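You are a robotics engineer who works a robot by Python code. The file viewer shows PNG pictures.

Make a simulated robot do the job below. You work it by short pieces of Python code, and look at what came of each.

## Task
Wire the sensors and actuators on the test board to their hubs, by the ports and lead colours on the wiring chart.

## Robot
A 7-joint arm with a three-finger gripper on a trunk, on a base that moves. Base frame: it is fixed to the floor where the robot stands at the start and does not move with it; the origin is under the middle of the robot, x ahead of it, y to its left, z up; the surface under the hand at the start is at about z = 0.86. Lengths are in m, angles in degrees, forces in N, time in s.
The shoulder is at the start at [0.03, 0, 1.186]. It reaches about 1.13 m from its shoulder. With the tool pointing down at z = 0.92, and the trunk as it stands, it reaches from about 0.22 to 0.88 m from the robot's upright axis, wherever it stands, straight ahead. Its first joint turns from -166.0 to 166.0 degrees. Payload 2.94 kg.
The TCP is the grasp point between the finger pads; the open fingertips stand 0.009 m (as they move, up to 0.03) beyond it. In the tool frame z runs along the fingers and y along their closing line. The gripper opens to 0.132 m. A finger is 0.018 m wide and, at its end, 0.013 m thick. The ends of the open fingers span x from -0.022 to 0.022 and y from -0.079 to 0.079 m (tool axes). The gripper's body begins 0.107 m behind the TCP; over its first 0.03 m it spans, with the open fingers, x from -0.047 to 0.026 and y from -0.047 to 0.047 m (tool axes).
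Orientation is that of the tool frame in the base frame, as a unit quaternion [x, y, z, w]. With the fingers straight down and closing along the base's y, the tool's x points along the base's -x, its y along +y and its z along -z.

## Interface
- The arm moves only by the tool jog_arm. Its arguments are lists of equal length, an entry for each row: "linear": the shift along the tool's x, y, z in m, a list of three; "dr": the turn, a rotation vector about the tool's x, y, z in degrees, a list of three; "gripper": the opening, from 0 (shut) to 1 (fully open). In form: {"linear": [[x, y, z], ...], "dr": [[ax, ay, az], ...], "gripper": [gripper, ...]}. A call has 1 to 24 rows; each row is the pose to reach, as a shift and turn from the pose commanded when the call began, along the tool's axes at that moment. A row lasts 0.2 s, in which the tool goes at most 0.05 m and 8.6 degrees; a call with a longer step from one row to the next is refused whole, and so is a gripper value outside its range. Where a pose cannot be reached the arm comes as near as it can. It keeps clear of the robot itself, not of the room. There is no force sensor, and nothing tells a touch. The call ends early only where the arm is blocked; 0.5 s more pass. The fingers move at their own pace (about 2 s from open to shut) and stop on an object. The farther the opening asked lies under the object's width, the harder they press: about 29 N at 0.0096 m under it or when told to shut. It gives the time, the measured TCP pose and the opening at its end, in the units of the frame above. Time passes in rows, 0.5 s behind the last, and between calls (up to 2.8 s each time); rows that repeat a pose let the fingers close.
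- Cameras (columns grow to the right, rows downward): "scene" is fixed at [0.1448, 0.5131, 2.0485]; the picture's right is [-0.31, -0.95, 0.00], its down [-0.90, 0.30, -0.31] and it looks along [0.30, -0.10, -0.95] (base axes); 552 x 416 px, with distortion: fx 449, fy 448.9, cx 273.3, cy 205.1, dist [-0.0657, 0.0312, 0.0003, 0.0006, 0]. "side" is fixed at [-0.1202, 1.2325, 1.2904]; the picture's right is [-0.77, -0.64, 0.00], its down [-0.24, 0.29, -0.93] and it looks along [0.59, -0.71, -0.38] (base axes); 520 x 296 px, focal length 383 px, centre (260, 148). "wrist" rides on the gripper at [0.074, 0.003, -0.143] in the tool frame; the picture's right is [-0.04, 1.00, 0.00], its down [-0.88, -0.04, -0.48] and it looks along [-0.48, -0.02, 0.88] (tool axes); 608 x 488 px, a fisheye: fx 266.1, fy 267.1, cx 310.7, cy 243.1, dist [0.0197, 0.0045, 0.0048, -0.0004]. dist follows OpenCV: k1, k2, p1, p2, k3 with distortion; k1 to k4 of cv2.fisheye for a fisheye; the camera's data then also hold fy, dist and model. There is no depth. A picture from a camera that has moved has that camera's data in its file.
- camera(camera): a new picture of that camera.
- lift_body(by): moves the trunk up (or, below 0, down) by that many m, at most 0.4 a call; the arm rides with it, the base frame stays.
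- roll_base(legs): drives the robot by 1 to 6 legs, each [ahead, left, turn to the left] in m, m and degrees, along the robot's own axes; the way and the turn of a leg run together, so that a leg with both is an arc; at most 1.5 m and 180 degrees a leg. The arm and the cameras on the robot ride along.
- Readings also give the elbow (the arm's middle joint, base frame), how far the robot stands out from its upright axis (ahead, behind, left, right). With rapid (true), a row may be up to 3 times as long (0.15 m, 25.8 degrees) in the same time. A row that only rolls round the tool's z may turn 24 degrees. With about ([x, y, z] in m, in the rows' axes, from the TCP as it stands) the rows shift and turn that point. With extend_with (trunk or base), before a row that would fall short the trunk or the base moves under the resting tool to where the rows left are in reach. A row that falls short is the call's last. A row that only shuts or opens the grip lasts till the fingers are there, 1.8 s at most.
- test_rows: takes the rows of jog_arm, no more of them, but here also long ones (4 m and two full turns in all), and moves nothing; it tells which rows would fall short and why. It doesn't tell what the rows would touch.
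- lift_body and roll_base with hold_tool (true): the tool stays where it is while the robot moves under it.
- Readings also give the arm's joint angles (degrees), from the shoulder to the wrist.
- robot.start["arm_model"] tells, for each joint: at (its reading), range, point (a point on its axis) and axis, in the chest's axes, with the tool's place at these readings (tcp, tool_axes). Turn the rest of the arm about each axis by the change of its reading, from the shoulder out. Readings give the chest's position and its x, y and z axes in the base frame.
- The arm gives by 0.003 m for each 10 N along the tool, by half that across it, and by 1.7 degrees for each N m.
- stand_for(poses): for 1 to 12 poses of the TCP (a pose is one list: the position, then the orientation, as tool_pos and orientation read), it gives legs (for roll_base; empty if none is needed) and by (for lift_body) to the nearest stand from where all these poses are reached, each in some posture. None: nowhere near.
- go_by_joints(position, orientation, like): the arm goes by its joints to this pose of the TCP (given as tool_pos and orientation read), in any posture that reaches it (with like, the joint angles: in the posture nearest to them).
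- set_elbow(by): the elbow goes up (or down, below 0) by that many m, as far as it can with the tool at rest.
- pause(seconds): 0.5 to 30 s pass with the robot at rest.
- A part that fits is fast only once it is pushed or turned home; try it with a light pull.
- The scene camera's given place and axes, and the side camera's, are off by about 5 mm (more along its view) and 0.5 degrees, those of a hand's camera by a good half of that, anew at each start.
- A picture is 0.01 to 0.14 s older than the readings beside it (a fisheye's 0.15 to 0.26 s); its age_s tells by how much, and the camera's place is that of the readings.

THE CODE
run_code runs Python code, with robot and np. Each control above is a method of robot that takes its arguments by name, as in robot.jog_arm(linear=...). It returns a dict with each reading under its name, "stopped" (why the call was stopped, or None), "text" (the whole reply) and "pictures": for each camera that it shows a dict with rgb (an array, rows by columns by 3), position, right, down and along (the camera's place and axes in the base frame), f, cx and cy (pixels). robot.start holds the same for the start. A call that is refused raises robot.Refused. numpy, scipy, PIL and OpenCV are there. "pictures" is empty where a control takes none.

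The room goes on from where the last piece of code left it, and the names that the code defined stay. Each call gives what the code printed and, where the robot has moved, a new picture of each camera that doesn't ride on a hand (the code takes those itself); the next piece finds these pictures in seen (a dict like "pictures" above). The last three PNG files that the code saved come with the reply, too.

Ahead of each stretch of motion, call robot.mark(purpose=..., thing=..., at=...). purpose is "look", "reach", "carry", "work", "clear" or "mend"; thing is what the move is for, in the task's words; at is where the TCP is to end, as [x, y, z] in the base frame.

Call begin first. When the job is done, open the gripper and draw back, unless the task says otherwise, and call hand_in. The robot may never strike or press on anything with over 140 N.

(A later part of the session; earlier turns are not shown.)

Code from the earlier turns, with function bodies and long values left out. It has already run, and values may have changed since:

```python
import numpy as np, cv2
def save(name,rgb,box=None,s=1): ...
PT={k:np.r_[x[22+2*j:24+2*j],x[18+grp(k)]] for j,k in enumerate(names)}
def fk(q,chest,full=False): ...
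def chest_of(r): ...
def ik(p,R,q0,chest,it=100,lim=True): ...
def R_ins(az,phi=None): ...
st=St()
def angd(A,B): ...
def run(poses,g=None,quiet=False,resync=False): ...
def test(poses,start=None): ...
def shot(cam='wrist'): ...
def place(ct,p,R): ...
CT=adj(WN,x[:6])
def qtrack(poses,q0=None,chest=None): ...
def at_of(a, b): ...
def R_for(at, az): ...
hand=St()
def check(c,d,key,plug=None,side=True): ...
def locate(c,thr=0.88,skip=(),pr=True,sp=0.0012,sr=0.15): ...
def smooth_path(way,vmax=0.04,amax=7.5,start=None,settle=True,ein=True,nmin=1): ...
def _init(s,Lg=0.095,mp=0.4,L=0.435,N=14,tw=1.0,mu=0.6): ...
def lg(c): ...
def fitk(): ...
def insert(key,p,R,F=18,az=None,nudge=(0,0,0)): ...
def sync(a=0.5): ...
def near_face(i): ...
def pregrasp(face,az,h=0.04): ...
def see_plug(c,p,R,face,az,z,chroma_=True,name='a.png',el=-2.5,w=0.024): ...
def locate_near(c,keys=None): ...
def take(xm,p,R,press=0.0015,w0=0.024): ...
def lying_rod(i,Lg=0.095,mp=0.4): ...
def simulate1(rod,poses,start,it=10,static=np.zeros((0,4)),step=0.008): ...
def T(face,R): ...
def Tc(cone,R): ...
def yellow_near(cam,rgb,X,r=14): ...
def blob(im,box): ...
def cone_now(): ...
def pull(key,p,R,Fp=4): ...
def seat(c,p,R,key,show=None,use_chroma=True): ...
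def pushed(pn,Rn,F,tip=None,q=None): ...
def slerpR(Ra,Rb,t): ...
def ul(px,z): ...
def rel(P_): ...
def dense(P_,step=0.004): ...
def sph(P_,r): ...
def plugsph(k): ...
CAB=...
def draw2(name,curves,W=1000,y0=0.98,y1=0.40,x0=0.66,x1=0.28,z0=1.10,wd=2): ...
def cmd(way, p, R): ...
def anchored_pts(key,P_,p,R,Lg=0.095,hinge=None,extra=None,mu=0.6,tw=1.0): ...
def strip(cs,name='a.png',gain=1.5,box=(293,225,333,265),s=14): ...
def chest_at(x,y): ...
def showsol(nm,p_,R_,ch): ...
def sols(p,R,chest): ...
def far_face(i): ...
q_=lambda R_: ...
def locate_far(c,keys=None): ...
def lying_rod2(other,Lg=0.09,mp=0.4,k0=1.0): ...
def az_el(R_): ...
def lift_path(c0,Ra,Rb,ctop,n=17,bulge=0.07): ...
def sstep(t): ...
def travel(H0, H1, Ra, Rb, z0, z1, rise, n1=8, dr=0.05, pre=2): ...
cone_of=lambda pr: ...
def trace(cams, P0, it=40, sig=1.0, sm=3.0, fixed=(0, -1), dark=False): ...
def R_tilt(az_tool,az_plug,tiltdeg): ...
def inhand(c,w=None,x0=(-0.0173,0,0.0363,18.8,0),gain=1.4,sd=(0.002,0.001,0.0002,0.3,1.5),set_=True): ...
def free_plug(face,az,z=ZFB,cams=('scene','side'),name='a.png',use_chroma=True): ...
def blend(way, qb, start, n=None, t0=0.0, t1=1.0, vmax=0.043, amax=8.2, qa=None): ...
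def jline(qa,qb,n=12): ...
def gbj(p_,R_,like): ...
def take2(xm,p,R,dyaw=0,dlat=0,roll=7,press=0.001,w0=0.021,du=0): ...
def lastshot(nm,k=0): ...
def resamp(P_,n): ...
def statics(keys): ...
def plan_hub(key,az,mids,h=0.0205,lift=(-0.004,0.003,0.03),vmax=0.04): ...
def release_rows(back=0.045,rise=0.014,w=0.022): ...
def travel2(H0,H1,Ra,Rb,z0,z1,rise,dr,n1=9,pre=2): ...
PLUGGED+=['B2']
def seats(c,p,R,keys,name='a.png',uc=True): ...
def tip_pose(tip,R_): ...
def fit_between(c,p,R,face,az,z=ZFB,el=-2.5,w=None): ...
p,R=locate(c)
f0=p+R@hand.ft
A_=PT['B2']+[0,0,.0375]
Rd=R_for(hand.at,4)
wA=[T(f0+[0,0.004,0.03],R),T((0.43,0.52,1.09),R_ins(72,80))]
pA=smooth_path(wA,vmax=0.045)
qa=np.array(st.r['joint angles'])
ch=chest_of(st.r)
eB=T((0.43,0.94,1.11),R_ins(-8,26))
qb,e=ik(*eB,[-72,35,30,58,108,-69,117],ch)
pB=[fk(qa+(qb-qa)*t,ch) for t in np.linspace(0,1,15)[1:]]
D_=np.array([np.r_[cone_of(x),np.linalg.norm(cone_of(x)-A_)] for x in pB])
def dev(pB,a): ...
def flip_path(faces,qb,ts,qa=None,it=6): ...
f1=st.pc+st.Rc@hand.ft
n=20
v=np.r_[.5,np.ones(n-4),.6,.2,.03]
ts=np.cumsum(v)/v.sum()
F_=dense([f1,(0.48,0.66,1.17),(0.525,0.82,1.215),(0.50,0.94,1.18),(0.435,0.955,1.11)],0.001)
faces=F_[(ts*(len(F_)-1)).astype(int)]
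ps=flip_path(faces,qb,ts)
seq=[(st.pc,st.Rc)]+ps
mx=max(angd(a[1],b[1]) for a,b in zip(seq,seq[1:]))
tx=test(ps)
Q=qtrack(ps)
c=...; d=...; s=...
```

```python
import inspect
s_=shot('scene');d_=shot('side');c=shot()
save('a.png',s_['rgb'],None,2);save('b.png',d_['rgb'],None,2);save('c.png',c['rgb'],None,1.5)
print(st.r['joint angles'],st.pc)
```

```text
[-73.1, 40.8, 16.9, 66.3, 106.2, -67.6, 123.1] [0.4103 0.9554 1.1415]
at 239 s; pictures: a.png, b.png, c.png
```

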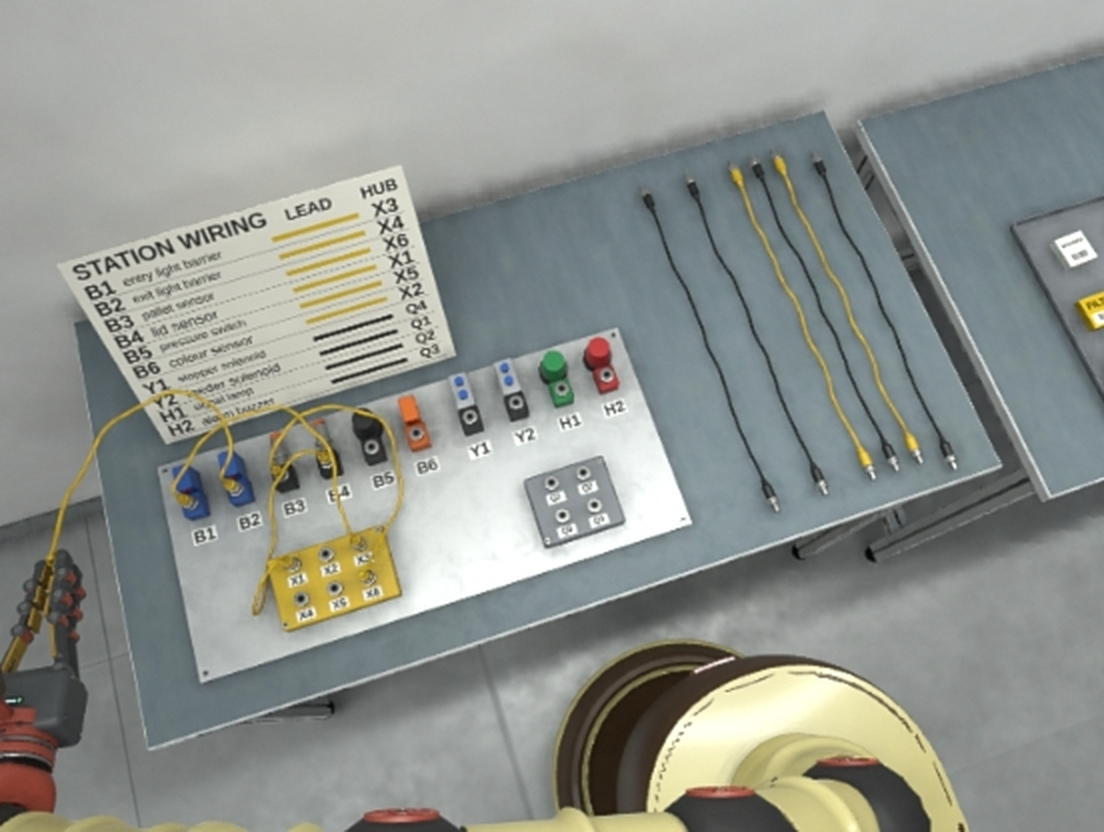

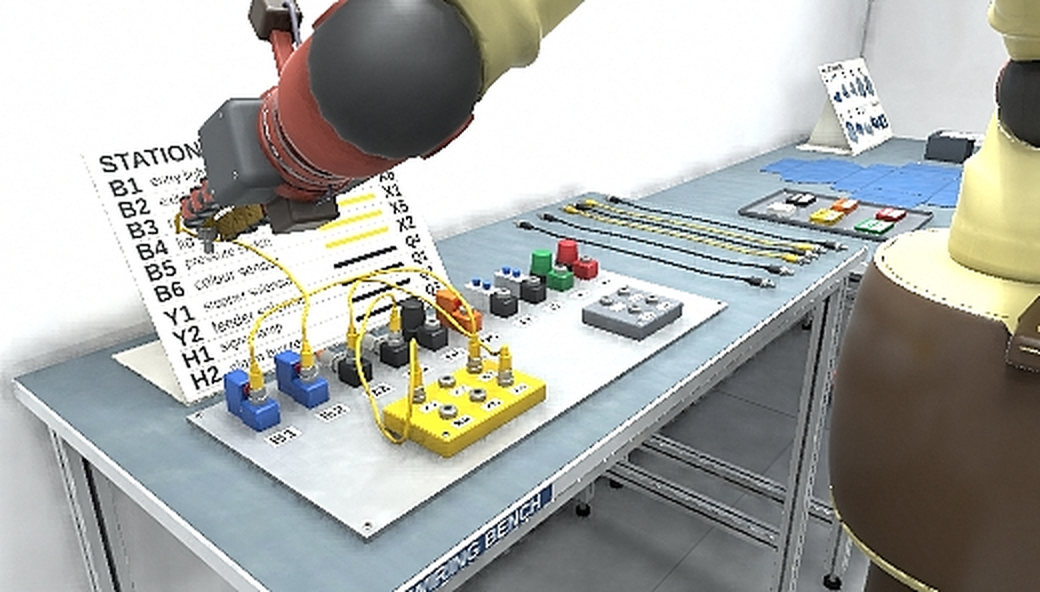

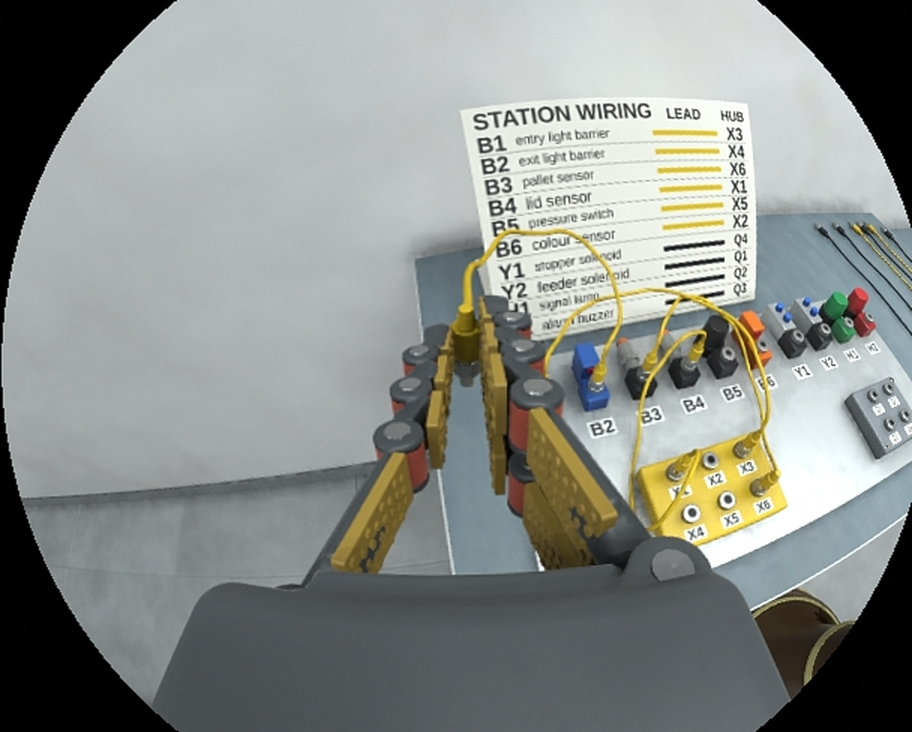

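```python
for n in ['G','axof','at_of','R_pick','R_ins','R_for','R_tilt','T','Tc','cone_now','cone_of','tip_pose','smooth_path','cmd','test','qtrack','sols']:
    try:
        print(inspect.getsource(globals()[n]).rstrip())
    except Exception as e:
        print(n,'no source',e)
Rd=R_for(hand.at,4)
way=[T(np.array((0.375,0.84,1.03)),R_ins(0,20)),T(PT['X4']+[-0.004,0,0.075],Rd),T(PT['X4']+[0,0,0.021],Rd)]
ps=smooth_path(way,vmax=0.035)
print(len(ps));print(test(ps));print(np.round(qtrack(ps),0)[::2])
```

```text
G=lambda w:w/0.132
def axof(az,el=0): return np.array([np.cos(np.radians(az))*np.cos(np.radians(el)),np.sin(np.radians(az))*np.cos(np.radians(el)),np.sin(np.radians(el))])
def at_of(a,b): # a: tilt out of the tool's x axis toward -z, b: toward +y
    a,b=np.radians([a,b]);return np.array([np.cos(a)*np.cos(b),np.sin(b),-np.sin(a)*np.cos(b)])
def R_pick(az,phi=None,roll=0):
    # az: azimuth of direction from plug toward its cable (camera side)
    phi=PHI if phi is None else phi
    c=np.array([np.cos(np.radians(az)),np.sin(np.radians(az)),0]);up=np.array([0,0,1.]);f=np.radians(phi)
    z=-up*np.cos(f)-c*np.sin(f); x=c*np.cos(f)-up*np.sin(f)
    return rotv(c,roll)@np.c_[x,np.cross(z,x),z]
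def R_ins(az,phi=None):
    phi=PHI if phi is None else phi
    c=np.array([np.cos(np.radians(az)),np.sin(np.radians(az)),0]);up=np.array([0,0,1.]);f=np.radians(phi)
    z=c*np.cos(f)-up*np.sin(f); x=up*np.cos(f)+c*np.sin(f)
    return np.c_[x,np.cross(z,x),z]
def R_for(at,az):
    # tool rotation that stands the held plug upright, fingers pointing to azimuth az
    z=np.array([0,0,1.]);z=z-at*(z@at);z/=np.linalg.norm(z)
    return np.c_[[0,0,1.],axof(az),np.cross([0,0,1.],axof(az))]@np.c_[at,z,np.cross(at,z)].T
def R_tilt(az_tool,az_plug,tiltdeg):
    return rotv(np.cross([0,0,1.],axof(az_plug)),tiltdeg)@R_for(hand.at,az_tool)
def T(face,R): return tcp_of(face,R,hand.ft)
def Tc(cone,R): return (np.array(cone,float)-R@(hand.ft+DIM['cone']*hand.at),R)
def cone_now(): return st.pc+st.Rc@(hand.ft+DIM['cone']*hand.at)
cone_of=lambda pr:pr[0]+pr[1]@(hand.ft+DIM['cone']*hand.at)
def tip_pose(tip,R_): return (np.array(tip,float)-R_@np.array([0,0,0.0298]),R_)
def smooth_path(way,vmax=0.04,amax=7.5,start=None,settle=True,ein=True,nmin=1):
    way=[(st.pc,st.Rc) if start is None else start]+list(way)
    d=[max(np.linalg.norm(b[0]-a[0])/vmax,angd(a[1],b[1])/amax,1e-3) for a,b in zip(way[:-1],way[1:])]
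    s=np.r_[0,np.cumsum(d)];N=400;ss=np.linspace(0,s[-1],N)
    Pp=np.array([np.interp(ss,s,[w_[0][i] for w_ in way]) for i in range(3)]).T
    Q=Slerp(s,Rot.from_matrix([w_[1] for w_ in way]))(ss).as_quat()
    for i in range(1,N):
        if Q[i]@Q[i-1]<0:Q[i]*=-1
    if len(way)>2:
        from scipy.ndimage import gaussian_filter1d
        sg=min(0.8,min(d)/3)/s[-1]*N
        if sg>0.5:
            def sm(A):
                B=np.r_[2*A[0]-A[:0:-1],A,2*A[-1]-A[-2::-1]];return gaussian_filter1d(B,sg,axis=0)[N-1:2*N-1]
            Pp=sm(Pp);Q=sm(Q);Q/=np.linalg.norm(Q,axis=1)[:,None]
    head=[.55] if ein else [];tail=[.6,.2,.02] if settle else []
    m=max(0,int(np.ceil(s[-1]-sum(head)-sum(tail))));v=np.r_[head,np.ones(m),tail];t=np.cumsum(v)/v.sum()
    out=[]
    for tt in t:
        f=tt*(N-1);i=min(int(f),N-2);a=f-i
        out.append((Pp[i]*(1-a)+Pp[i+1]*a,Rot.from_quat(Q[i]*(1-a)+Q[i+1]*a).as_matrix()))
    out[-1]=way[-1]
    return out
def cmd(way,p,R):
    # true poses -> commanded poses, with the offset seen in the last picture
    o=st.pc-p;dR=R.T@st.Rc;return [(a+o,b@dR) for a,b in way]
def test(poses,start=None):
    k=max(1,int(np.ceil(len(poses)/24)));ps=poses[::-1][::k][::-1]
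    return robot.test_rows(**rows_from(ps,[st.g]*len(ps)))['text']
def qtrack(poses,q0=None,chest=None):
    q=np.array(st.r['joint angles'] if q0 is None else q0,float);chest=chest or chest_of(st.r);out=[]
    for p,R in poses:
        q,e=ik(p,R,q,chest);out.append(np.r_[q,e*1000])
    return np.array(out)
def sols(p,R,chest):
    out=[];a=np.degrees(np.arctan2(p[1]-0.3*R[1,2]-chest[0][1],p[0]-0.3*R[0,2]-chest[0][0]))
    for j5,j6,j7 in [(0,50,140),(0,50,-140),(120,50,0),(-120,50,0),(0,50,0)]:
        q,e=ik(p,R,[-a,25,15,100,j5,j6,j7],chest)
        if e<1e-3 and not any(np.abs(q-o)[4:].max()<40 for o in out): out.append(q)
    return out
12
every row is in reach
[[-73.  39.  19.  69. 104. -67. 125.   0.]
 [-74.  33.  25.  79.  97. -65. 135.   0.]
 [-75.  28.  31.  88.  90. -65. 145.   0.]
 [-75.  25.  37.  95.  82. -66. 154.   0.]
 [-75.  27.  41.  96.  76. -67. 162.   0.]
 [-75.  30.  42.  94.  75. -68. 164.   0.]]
at 239 s; pictures: scene, side
```

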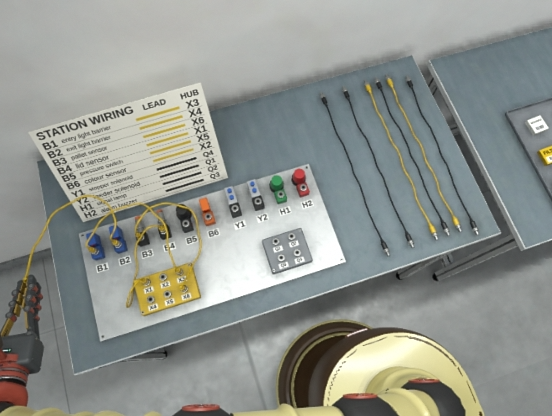

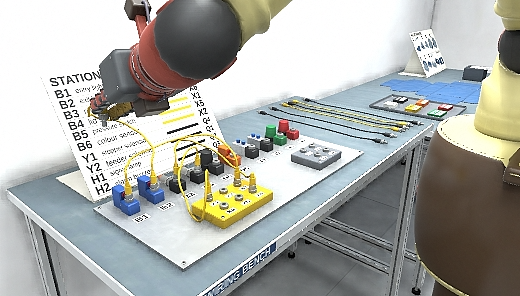

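```python
Rd=R_for(hand.at,1)
way=[T(np.array((0.372,0.84,1.035)),R_ins(-2,20)),T(PT['X4']+[-0.004,0,0.075],Rd),T(PT['X4']+[0,0,0.024],Rd)]
ps=smooth_path(way,vmax=0.035)
print(np.round(qtrack(ps)[-1],0))
robot.mark(purpose='carry',thing='yellow lead from B2 to port X4',at=ps[-1][0].tolist())
r=run(ps)
c=shot();d=shot('side');x=inhand(c);save('c.png',c['rgb'],None,1.5)
import shutil;shutil.copy('a.png','d.png')
p,R=check(c,d,'X4')
```

```text
[-75.  31.  41.  92.  79. -68. 162.   0.]
t 241.9 p [0.3374 0.7655 0.9504] err mm [ 0.6 -1.  -0.3] deg [-0.28  0.21 -0.17] w 0.0127 q [-75.3, 30.5, 41.9, 91.7, 80.1, -68.1, 161.2] chest z 1.2039
in hand [-0.018  -0.0011  0.0363 18.9595  2.6048] 23.1
  locate ['B6', 'Q1', 'Q2', 'Q3', 'X4', 'Y1', 'Y2'] d mm [-0.4  0.8 -0.3] deg [-0.01 -0.12 -0.03] max res px 0.17 | true-cmd [-1.  -0.6 -1. ] [-0.34  0.13 -0.13]
tip-socket mm [-0.8 -0.7 10.2] axis [-0.5 -0.2]
at 242 s; pictures: scene, side, d.png, a.png, b.png
```

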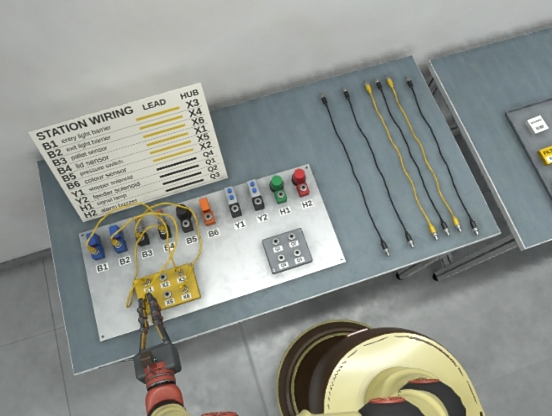

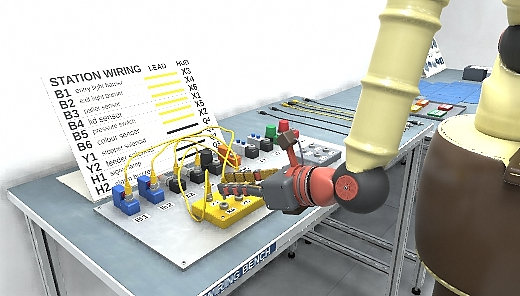

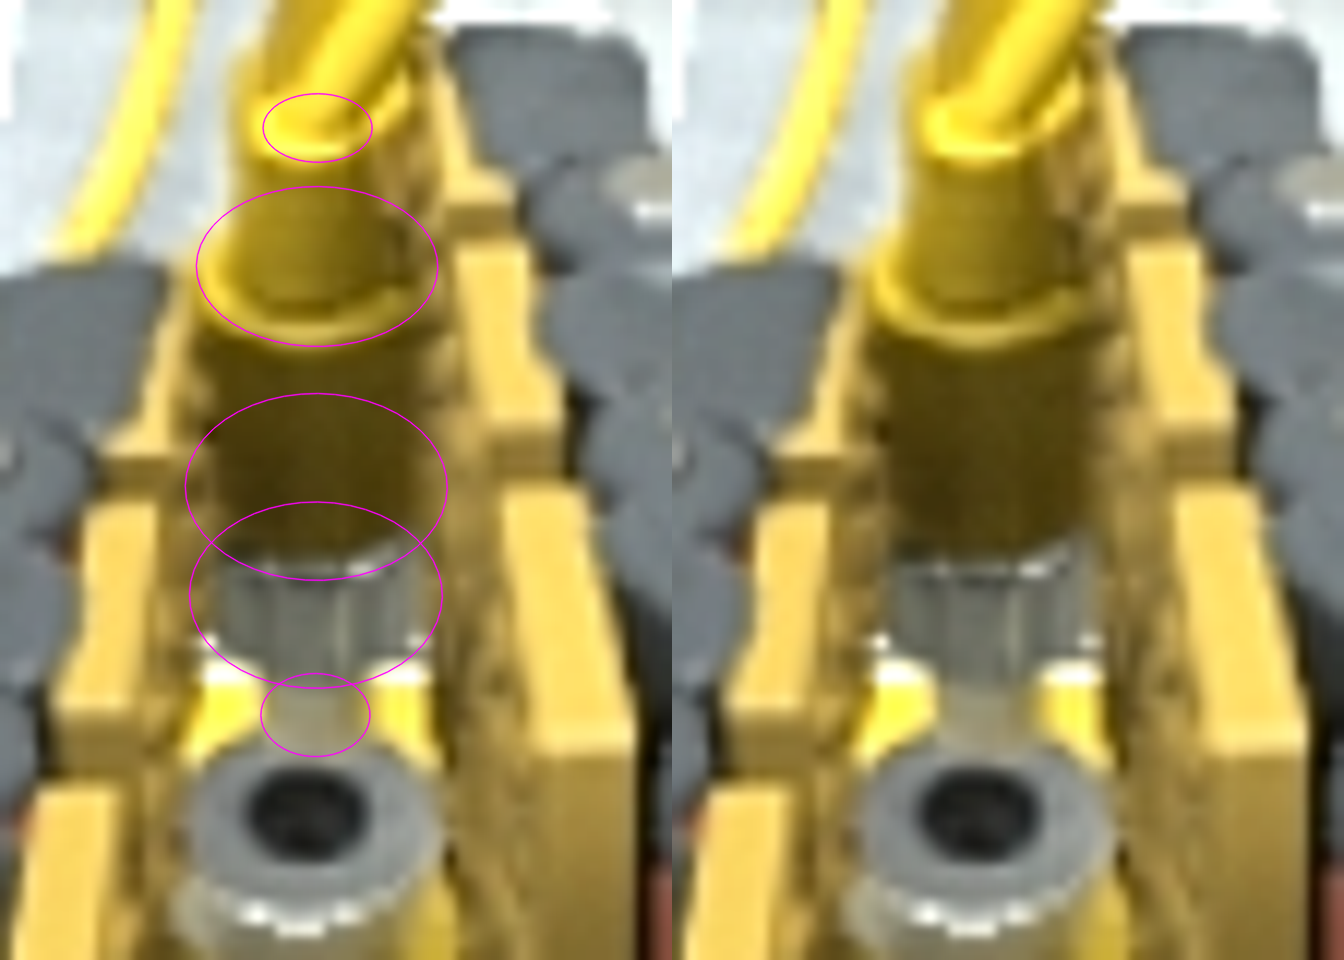

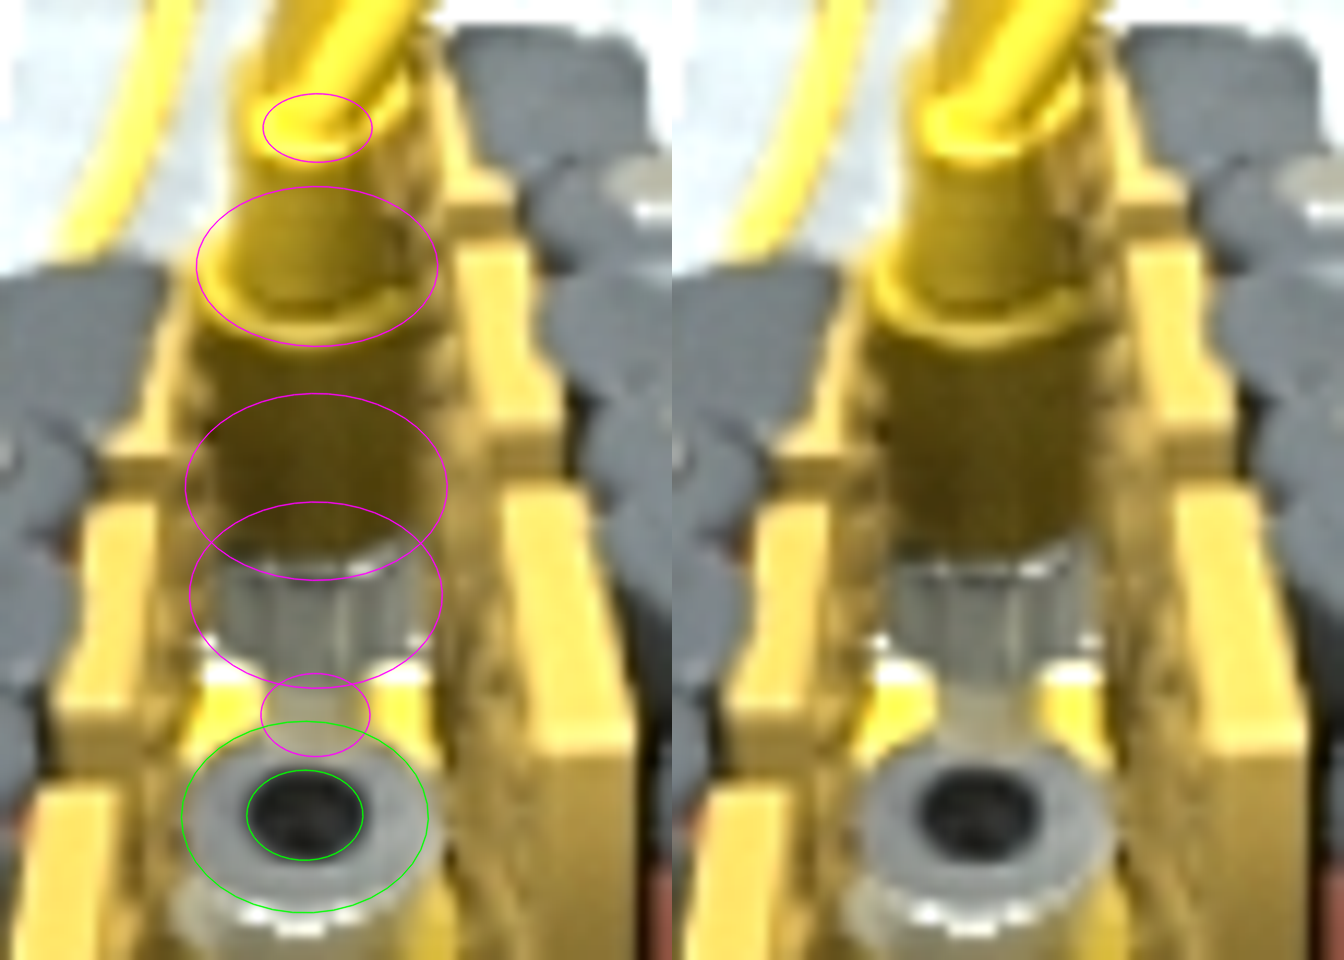

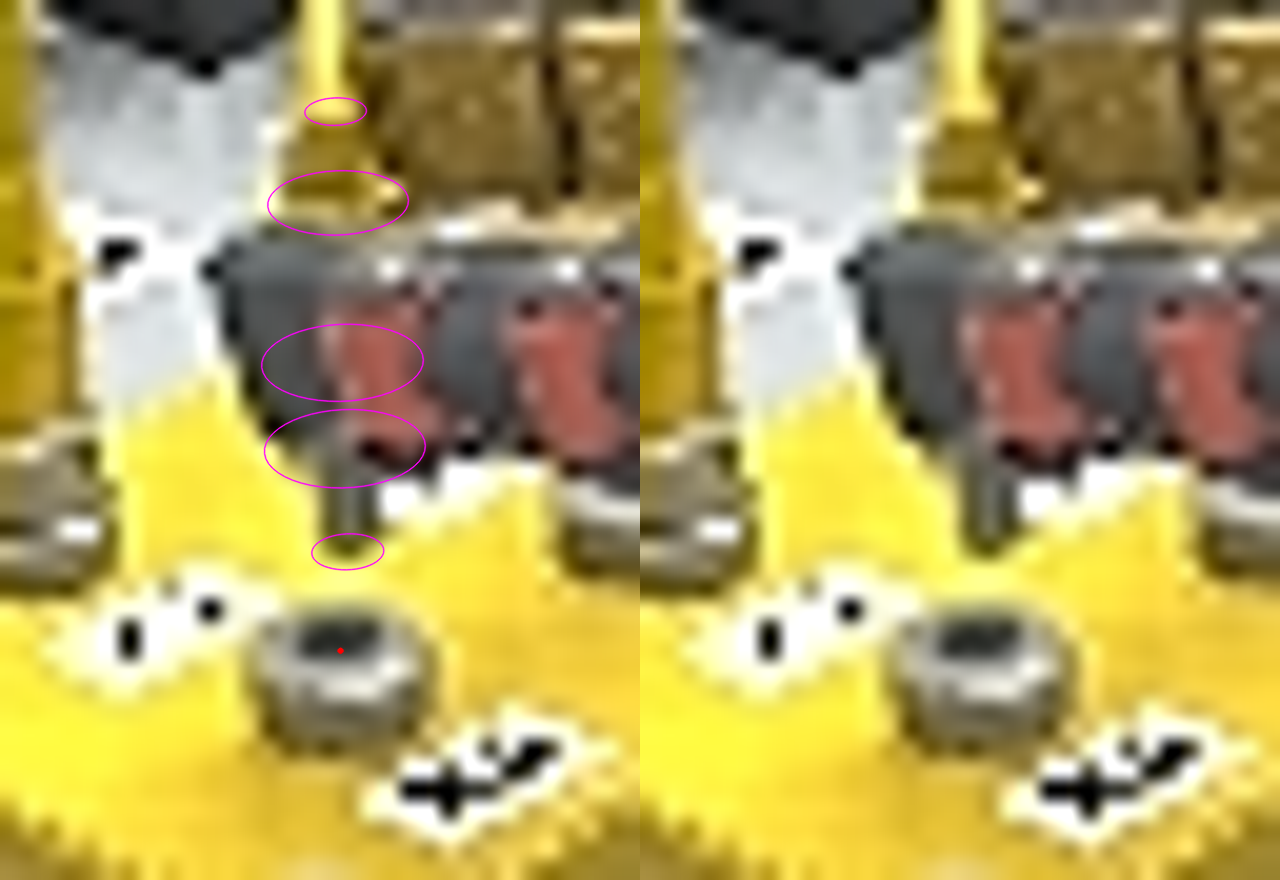

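```python
hand.ft=np.array([-0.0181,-0.00135,0.0363]);hand.at=at_of(18.8,1.6)
r=insert('X4',p,R,F=13,az=1)
cA=shot();d=shot('side');p,R=check(cA,d,'X4')
```

```text
t 244.5 p [0.3384 0.7656 0.928 ] err mm [ 1.1 -0.1  7.8] deg [ 0.14 -1.29 -0.19] w 0.0127 q [-75.2, 33.4, 42.8, 89.2, 79.4, -68.2, 163.4] chest z 1.2021
tilt change [-1.2 -1.8]
  locate ['B6', 'Q1', 'X2', 'X5', 'Y1'] d mm [-0.7  1.6 -0.6] deg [ 0.08 -0.26 -0.1 ] max res px 0.31 | true-cmd [-1.2  1.3  6.7] [ 0.18 -1.51 -0.29]
tip-socket mm [ -0.4   0.8 -12.6] axis [-0.6 -0.2]
at 244 s; pictures: scene, side, a.png, b.png
```

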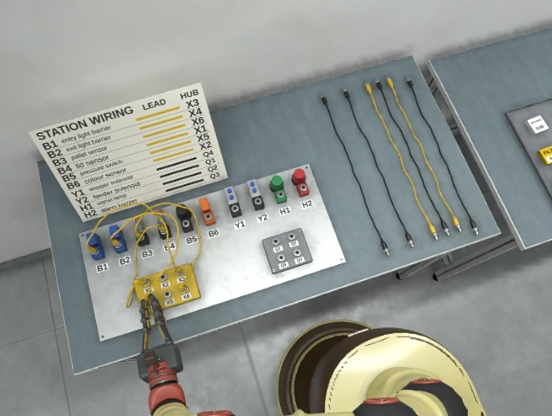

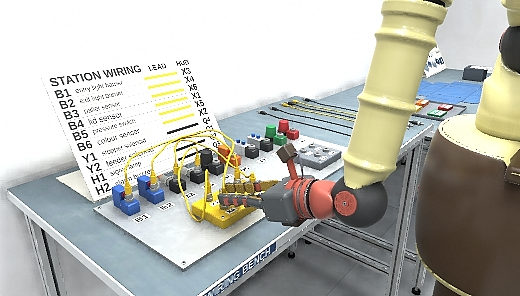

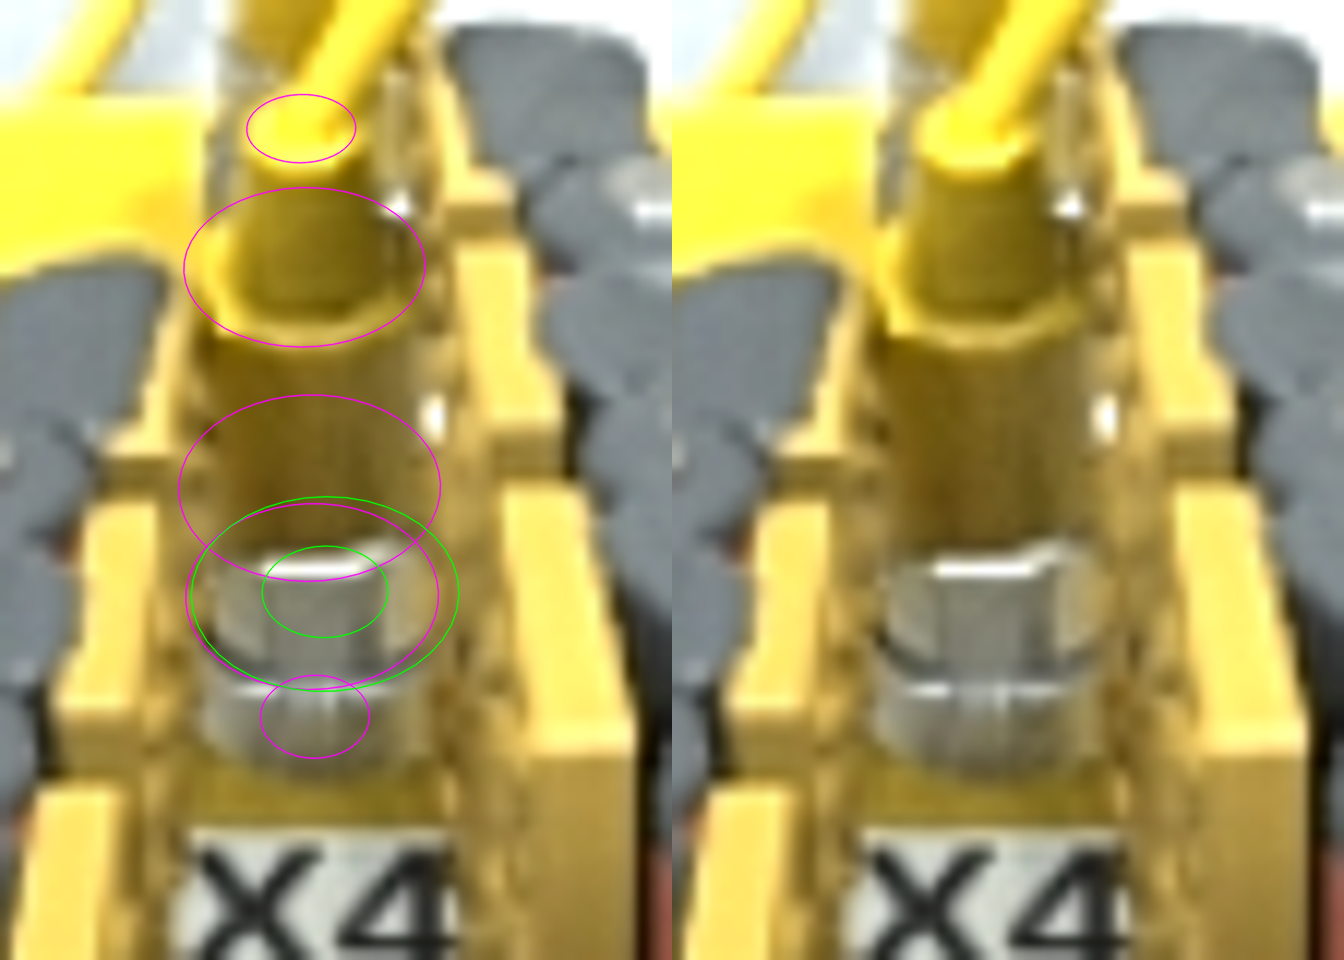

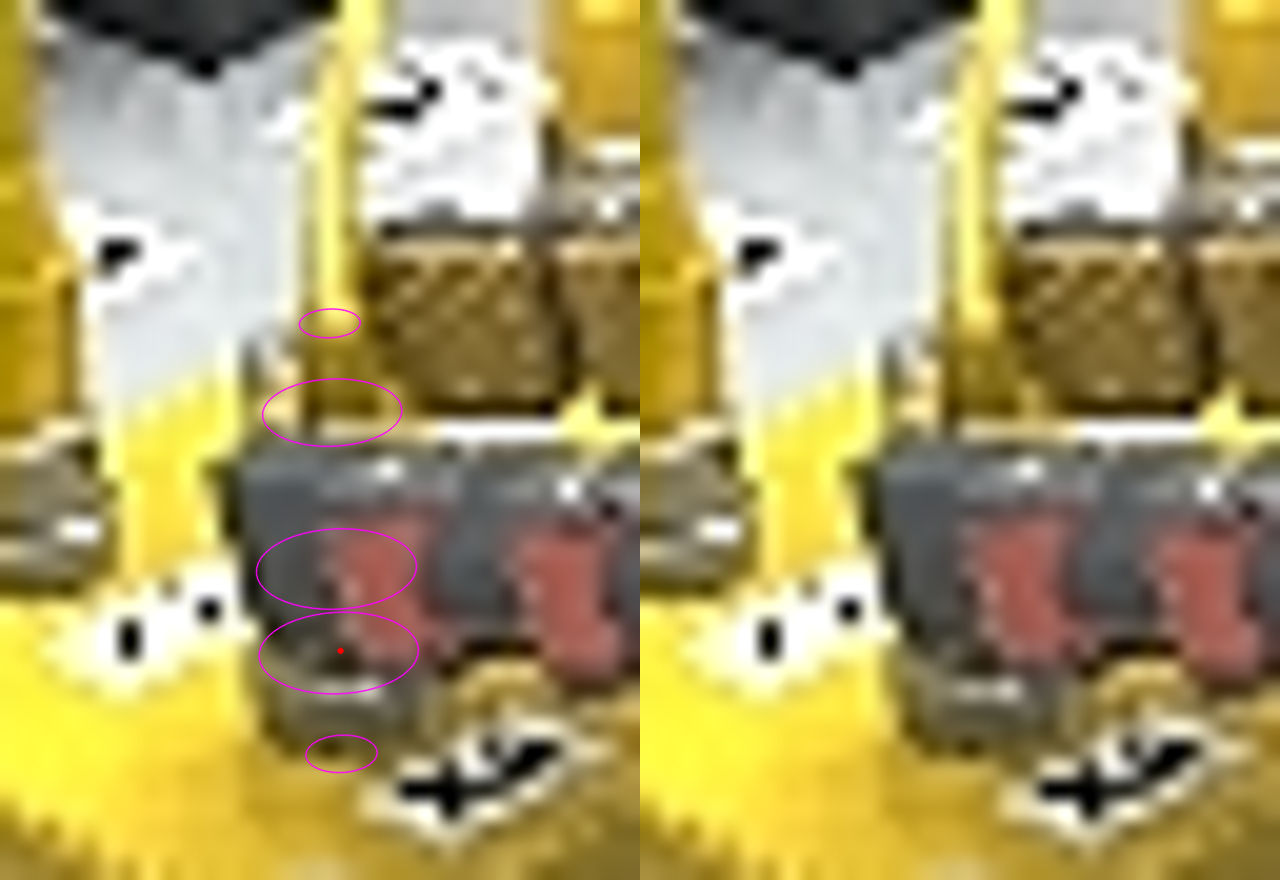

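```python
r=pull('X4',p,R,Fp=4)
c=shot();p,R=locate(c);strip([cA,c]);print((p+R@hand.ft-PT['X4'])*1e3)
save('c.png',c['rgb'],None,1.5)
save('b.png',shot('scene')['rgb'],(60,150,330,370),4)
```

```text
t 245.3 p [0.3387 0.7653 0.9281] err mm [ 0.5 -2.1 -2.4] deg [-0.05  0.49  0.01] w 0.0127 q [-75.1, 32.6, 43.1, 89.8, 79.0, -67.9, 164.0] chest z 1.203
tilt change [0.1 0.3]
  locate ['B6', 'Q1', 'X2', 'X5', 'Y1'] d mm [-1.2  2.1  0. ] deg [-0.34 -0.04 -0.13] max res px 0.18 | true-cmd [-1.9 -0.5 -3.1] [-0.43  0.46 -0.12]
[-0.7317  0.8125  0.6085]
at 245 s; pictures: scene, side, a.png, c.png, b.png
```

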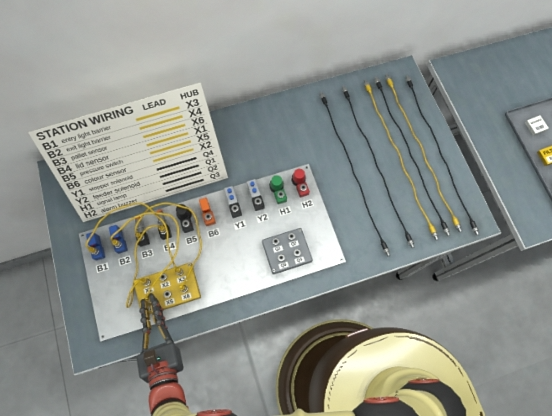

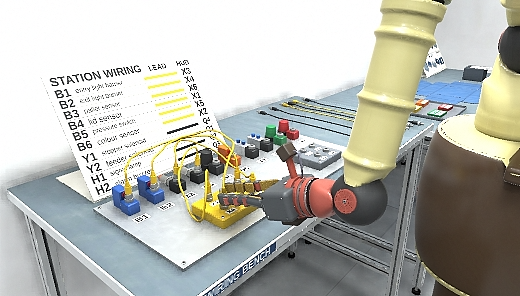

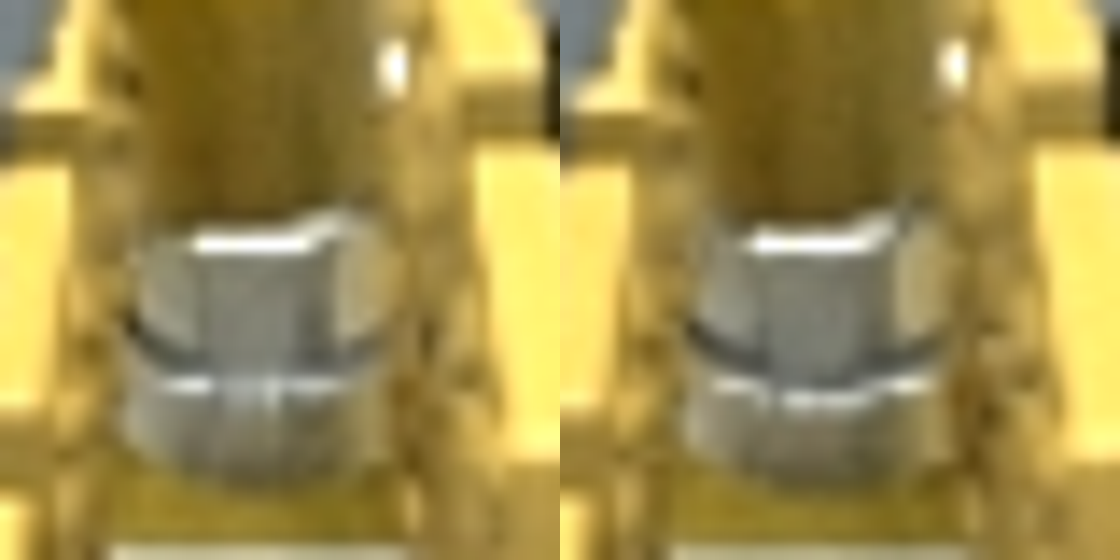

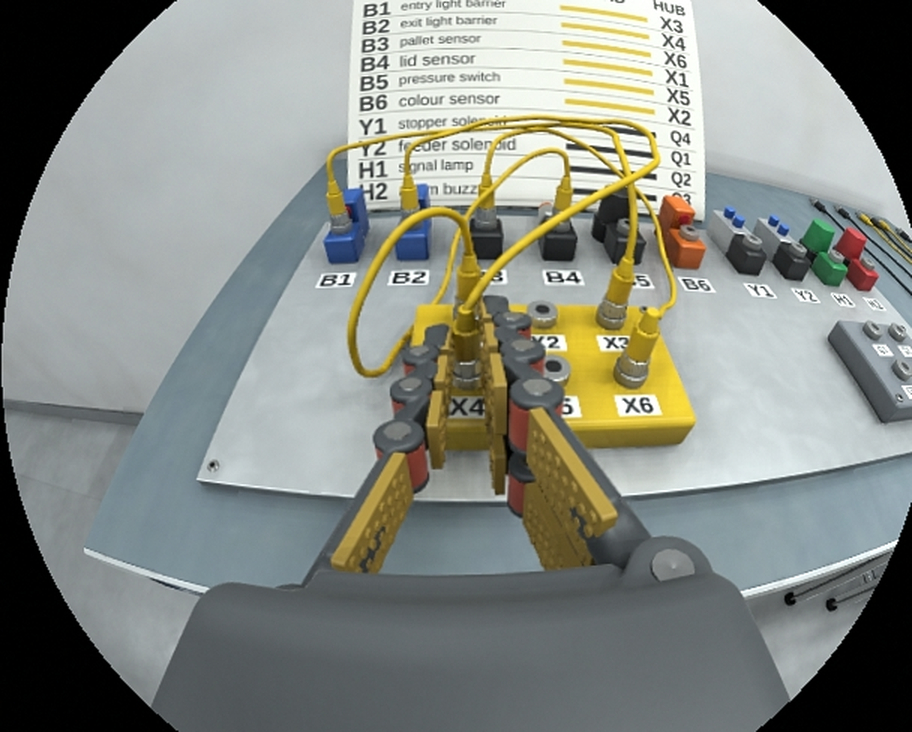

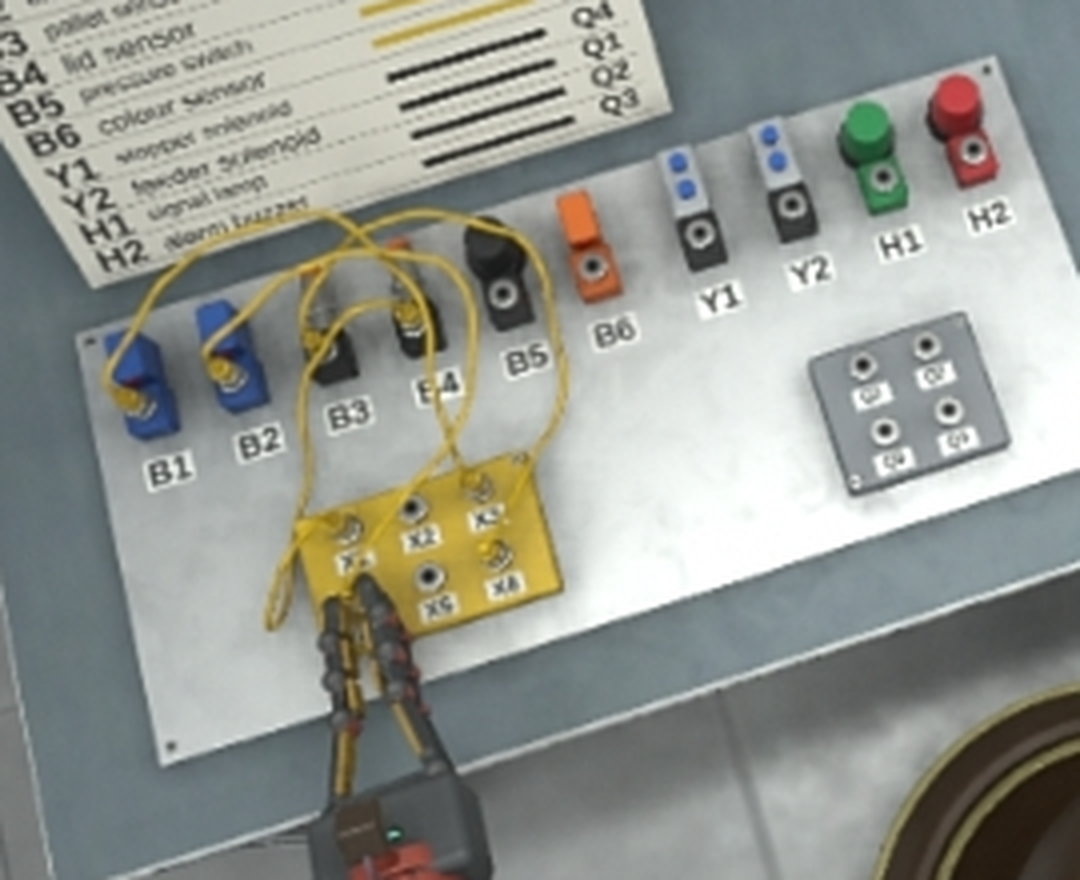

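```python
s_=shot('scene');d_=shot('side');camW=place(CT,p,R)
save('a.png',d_['rgb'],(100,110,300,260),6)
save('b.png',s_['rgb'],(80,180,240,330),7)
save('c.png',c['rgb'],(200,60,480,290),4)
print(PLUGGED,{k:np.array(v).shape for k,v in CAB.items()})
print(np.round(CAB[3],3))
```

```text
['B3', 'X6', 'B4', 'X1', 'B1', 'X3', 'B2'] {0: (109, 3), 1: (108, 3), 3: (101, 3)}
[[0.532 0.878 0.938]
 [0.532 0.878 0.943]
 [0.532 0.878 0.948]
 [0.533 0.878 0.952]
 [0.534 0.877 0.956]
 [0.535 0.877 0.96 ]
 [0.536 0.875 0.963]
 [0.538 0.874 0.966]
 [0.54  0.872 0.968]
 [0.542 0.87  0.97 ]
 [0.544 0.868 0.971]
 [0.547 0.865 0.973]
 [0.549 0.863 0.974]
 [0.552 0.86  0.975]
 [0.554 0.857 0.975]
 [0.557 0.854 0.975]
 [0.56  0.851 0.976]
 [0.562 0.847 0.976]
 [0.565 0.844 0.976]
 [0.568 0.84  0.976]
 [0.57  0.837 0.975]
 [0.573 0.833 0.975]
 [0.575 0.829 0.975]
 [0.578 0.826 0.975]
 [0.58  0.822 0.975]
 [0.582 0.818 0.974]
 [0.584 0.814 0.974]
 [0.586 0.811 0.974]
 [0.588 0.807 0.974]
 [0.59  0.803 0.974]
 [0.591 0.799 0.974]
 [0.592 0.795 0.974]
 [0.593 0.792 0.974]
 [0.594 0.788 0.974]
 [0.595 0.784 0.974]
 [0.595 0.78  0.975]
 [0.595 0.776 0.975]
 [0.595 0.772 0.975]
 [0.595 0.769 0.975]
 [0.594 0.765 0.975]
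 [0.594 0.761 0.976]
 [0.593 0.757 0.976]
 [0.591 0.753 0.976]
 [0.59  0.749 0.976]
 [0.588 0.746 0.977]
 [0.586 0.742 0.977]
 [0.584 0.738 0.977]
 [0.582 0.735 0.978]
 [0.58  0.731 0.978]
 [0.577 0.728 0.979]
 [0.575 0.725 0.979]
 [0.572 0.722 0.979]
 [0.569 0.719 0.98 ]
 [0.566 0.716 0.98 ]
 [0.563 0.713 0.98 ]
 [0.56  0.711 0.981]
 [0.556 0.708 0.981]
 [0.553 0.706 0.981]
 [0.55  0.704 0.981]
 [0.546 0.702 0.982]
 [0.542 0.701 0.982]
 [0.539 0.699 0.982]
 [0.535 0.697 0.983]
 [0.531 0.696 0.983]
 [0.527 0.695 0.983]
 [0.524 0.693 0.984]
 [0.52  0.692 0.984]
 [0.516 0.691 0.984]
 [0.512 0.69  0.985]
 [0.508 0.69  0.985]
 [0.504 0.689 0.986]
 [0.5   0.688 0.986]
 [0.496 0.688 0.987]
 [0.492 0.687 0.987]
 [0.488 0.686 0.987]
 [0.484 0.686 0.988]
 [0.48  0.686 0.988]
 [0.476 0.685 0.988]
 [0.472 0.685 0.988]
 [0.468 0.684 0.988]
 [0.464 0.684 0.987]
 [0.46  0.684 0.987]
 [0.456 0.683 0.986]
 [0.452 0.683 0.986]
 [0.448 0.683 0.985]
 [0.444 0.683 0.983]
 [0.44  0.682 0.982]
 [0.437 0.682 0.98 ]
 [0.433 0.682 0.978]
 [0.429 0.681 0.976]
 [0.426 0.681 0.974]
 [0.423 0.681 0.971]
 [0.42  0.68  0.969]
 [0.418 0.68  0.966]
 [0.415 0.68  0.963]
 [0.414 0.68  0.959]
 [0.412 0.679 0.956]
 [0.411 0.679 0.952]
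 [0.411 0.679 0.948]
 [0.411 0.679 0.943]
 [0.411 0.679 0.939]]
at 245 s; pictures: a.png, b.png, c.png
```

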